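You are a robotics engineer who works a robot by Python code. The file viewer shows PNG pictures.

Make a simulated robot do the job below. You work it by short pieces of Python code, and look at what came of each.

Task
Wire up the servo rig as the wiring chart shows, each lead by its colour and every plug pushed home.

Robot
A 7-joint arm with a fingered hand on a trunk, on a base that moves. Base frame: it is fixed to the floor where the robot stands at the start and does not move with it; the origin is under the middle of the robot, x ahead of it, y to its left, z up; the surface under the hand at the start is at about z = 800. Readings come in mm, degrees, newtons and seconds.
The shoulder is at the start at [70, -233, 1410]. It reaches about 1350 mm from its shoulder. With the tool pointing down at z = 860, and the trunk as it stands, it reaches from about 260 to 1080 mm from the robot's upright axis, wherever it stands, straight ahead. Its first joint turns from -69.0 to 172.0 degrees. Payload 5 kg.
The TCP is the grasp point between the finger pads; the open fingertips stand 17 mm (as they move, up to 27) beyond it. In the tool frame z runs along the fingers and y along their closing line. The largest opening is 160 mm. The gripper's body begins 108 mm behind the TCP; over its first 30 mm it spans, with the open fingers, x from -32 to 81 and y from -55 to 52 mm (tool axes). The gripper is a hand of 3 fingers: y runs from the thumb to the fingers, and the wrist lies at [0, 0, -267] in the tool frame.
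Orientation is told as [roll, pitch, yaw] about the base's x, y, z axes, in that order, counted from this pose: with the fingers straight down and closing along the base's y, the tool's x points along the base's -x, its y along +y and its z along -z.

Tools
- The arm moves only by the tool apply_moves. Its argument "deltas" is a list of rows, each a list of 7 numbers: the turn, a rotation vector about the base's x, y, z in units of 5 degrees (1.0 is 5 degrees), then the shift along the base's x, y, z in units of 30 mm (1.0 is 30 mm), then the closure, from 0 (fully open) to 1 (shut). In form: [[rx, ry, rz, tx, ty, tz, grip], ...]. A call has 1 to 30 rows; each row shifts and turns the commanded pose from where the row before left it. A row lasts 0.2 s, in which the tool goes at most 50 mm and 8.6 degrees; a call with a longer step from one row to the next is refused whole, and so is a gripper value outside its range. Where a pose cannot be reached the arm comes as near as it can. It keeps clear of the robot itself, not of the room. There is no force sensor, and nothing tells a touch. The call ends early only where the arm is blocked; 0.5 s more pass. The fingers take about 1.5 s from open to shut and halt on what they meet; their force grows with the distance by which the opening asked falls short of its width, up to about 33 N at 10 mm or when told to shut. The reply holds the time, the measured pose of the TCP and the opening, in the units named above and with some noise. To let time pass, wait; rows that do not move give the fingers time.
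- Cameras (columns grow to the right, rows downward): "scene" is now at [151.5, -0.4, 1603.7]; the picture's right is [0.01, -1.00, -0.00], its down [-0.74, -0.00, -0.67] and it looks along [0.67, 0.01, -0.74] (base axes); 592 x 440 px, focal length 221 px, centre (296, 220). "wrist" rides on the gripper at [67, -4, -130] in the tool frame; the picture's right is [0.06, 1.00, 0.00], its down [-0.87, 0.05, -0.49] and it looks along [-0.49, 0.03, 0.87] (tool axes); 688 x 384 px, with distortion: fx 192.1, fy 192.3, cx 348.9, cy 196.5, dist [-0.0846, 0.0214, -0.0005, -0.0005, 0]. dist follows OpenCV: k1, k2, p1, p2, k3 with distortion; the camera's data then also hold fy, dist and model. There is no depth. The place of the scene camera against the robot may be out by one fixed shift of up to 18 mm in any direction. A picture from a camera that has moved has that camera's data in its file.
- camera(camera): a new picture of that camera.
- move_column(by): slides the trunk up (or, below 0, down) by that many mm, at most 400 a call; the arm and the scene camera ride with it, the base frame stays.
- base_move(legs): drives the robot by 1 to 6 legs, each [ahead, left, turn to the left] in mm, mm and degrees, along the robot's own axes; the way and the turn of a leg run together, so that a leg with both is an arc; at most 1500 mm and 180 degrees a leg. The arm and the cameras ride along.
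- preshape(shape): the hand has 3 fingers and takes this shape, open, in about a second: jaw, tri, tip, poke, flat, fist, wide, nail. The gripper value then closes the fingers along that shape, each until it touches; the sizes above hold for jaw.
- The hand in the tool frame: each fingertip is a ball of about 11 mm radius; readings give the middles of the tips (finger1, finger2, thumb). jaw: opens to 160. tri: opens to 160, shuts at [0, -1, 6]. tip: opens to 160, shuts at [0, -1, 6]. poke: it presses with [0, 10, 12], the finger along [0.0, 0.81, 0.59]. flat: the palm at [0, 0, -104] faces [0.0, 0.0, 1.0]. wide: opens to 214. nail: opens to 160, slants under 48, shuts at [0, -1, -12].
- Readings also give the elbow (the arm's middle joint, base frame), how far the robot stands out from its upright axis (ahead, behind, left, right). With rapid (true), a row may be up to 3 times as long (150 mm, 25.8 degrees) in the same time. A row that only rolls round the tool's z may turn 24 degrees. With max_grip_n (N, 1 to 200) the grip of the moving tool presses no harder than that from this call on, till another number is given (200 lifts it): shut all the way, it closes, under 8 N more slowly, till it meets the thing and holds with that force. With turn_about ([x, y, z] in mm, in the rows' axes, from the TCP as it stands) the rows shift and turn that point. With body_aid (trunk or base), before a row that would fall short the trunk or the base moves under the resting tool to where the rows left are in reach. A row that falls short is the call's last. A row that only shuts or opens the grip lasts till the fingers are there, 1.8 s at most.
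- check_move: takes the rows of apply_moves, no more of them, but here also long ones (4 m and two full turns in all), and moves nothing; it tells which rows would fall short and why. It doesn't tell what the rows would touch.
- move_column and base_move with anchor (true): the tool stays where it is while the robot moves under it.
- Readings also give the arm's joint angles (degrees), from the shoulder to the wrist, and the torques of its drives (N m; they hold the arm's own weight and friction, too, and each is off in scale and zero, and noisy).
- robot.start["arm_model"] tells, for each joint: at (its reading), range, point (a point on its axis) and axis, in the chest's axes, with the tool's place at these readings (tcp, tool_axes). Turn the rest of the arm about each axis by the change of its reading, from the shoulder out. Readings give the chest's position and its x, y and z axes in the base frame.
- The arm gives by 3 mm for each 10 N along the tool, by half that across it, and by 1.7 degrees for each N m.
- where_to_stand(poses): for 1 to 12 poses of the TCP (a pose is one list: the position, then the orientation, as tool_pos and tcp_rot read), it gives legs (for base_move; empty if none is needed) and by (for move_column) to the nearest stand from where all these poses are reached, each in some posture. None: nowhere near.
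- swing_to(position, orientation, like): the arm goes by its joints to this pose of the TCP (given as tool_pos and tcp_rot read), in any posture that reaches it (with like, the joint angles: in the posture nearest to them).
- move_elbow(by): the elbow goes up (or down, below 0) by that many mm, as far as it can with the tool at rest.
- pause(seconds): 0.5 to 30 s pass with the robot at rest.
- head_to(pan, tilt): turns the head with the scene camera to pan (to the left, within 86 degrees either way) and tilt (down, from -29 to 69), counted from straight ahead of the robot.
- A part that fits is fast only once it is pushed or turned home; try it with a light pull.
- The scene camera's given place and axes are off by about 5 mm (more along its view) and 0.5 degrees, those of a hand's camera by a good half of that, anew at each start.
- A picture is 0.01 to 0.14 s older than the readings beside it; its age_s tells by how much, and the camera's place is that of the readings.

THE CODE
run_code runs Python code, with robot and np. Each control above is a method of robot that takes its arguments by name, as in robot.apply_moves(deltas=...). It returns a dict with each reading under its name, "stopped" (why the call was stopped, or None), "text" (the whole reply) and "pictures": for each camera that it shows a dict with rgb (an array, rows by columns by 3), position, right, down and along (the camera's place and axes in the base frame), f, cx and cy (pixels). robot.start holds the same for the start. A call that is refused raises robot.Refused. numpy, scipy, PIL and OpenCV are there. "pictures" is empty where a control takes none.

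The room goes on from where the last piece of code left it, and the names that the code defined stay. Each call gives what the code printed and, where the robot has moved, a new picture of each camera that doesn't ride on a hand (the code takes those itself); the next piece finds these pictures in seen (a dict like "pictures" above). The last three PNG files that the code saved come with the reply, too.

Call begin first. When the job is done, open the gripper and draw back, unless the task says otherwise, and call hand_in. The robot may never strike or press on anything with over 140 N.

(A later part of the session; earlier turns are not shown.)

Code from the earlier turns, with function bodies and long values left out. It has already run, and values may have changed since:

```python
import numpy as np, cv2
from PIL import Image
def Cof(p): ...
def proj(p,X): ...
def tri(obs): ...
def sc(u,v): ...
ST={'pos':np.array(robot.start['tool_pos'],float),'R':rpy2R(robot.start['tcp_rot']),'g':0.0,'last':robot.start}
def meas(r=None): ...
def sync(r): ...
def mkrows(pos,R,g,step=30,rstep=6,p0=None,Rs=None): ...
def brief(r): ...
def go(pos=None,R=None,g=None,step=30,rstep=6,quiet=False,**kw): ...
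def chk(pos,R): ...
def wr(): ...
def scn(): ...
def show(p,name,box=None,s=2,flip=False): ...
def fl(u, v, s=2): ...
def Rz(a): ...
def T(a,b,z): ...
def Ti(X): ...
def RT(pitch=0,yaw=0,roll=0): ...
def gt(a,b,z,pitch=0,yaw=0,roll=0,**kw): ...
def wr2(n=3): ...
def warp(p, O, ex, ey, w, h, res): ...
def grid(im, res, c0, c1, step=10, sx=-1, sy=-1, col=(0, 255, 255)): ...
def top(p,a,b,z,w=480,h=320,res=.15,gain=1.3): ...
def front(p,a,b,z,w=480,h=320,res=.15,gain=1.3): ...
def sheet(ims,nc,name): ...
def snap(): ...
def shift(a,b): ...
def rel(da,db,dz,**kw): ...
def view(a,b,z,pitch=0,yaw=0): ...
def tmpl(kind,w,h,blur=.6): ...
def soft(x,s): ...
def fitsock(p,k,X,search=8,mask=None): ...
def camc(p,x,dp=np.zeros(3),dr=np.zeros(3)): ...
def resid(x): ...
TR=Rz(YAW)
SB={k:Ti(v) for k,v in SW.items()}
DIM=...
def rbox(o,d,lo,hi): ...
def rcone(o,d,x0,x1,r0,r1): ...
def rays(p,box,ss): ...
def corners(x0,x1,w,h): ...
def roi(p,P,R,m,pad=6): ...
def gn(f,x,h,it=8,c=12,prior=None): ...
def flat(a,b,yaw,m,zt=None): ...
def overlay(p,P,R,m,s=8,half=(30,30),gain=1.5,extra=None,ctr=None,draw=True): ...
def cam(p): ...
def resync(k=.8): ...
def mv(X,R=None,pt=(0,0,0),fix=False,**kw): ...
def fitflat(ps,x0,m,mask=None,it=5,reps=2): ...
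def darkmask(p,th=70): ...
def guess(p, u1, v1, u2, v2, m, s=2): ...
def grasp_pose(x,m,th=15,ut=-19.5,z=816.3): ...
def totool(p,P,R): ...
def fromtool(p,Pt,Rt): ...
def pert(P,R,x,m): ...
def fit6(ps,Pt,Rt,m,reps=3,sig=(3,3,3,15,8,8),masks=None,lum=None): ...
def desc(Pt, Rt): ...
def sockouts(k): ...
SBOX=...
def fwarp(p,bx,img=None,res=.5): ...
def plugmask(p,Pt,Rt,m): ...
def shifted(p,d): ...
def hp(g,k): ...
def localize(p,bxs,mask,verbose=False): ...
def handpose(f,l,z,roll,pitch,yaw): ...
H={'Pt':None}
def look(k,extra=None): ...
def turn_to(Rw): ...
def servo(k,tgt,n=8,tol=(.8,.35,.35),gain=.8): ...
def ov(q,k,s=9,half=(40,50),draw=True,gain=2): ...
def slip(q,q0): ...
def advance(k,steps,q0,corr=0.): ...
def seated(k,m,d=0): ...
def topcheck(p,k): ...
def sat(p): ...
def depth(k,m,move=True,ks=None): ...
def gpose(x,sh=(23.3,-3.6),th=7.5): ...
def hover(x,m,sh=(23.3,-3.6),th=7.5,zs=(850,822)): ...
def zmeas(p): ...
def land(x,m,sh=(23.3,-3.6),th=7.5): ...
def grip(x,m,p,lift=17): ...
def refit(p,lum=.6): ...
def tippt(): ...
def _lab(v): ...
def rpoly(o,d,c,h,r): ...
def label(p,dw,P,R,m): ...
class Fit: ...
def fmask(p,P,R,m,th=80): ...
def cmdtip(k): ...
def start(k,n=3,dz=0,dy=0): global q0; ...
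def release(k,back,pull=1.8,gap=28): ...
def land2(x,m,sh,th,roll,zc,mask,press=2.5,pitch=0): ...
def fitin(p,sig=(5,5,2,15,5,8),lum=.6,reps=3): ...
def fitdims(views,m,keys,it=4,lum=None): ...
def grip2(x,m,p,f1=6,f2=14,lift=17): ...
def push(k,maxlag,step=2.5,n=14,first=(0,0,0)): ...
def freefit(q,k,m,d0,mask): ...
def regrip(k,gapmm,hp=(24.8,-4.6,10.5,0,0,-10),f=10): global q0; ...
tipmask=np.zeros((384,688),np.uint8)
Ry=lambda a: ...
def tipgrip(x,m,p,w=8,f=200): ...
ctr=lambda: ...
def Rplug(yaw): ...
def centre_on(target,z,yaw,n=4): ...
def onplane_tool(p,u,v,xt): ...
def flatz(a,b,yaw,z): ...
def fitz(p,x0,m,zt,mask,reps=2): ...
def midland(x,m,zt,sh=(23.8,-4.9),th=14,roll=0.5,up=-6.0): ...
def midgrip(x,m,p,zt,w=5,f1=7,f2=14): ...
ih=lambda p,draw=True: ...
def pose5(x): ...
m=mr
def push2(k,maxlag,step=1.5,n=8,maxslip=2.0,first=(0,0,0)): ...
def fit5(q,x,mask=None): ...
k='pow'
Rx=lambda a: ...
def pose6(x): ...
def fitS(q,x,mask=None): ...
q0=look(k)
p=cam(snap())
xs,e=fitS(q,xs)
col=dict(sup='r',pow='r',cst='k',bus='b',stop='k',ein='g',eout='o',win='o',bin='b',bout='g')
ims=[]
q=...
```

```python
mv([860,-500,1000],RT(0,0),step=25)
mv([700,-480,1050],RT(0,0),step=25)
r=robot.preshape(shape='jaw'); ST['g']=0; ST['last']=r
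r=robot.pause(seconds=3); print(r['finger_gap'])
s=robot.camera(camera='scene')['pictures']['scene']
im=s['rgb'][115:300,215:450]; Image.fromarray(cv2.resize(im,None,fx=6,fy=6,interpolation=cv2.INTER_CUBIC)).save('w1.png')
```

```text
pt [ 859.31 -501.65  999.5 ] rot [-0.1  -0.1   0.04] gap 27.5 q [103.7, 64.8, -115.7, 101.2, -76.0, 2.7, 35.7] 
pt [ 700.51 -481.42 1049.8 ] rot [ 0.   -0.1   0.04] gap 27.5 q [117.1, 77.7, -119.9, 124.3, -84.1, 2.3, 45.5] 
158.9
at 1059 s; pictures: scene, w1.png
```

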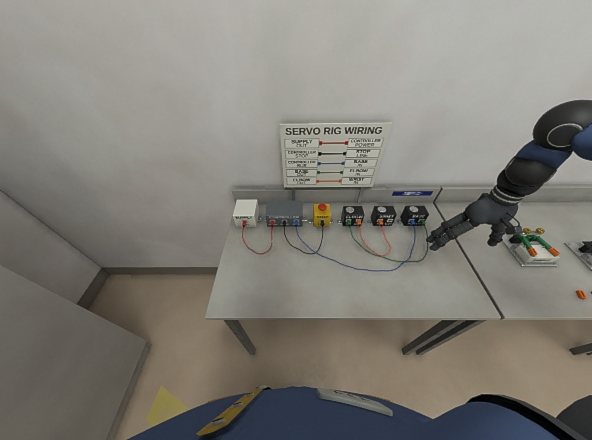

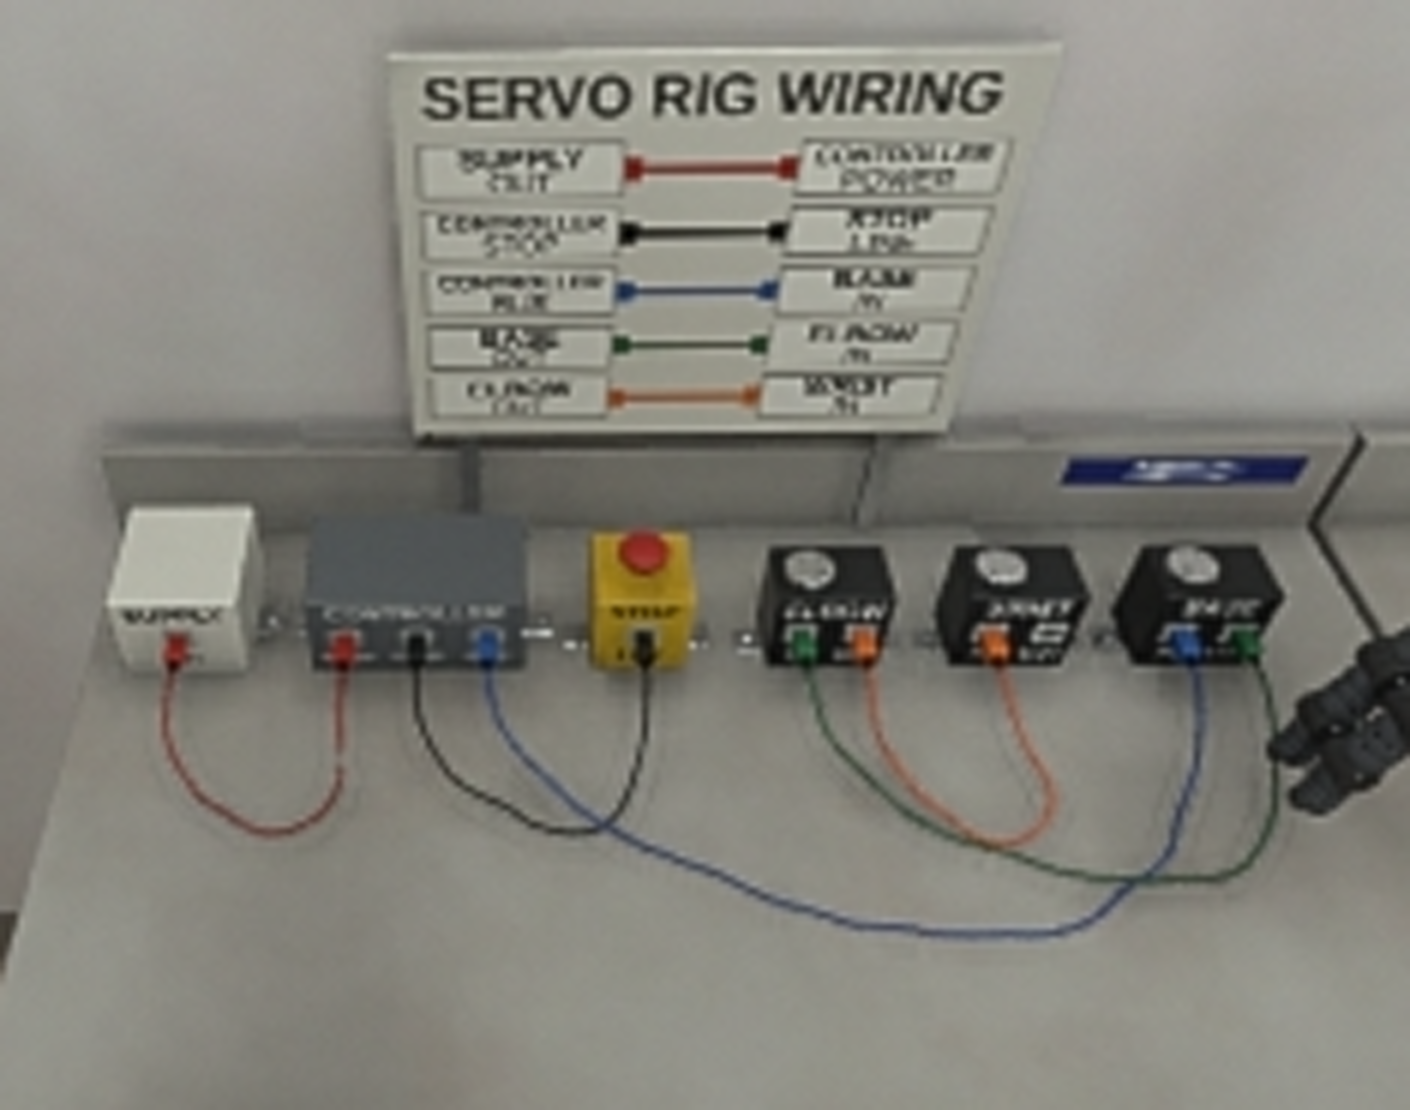

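Request:
hand_in()

```text
Handed in.
```

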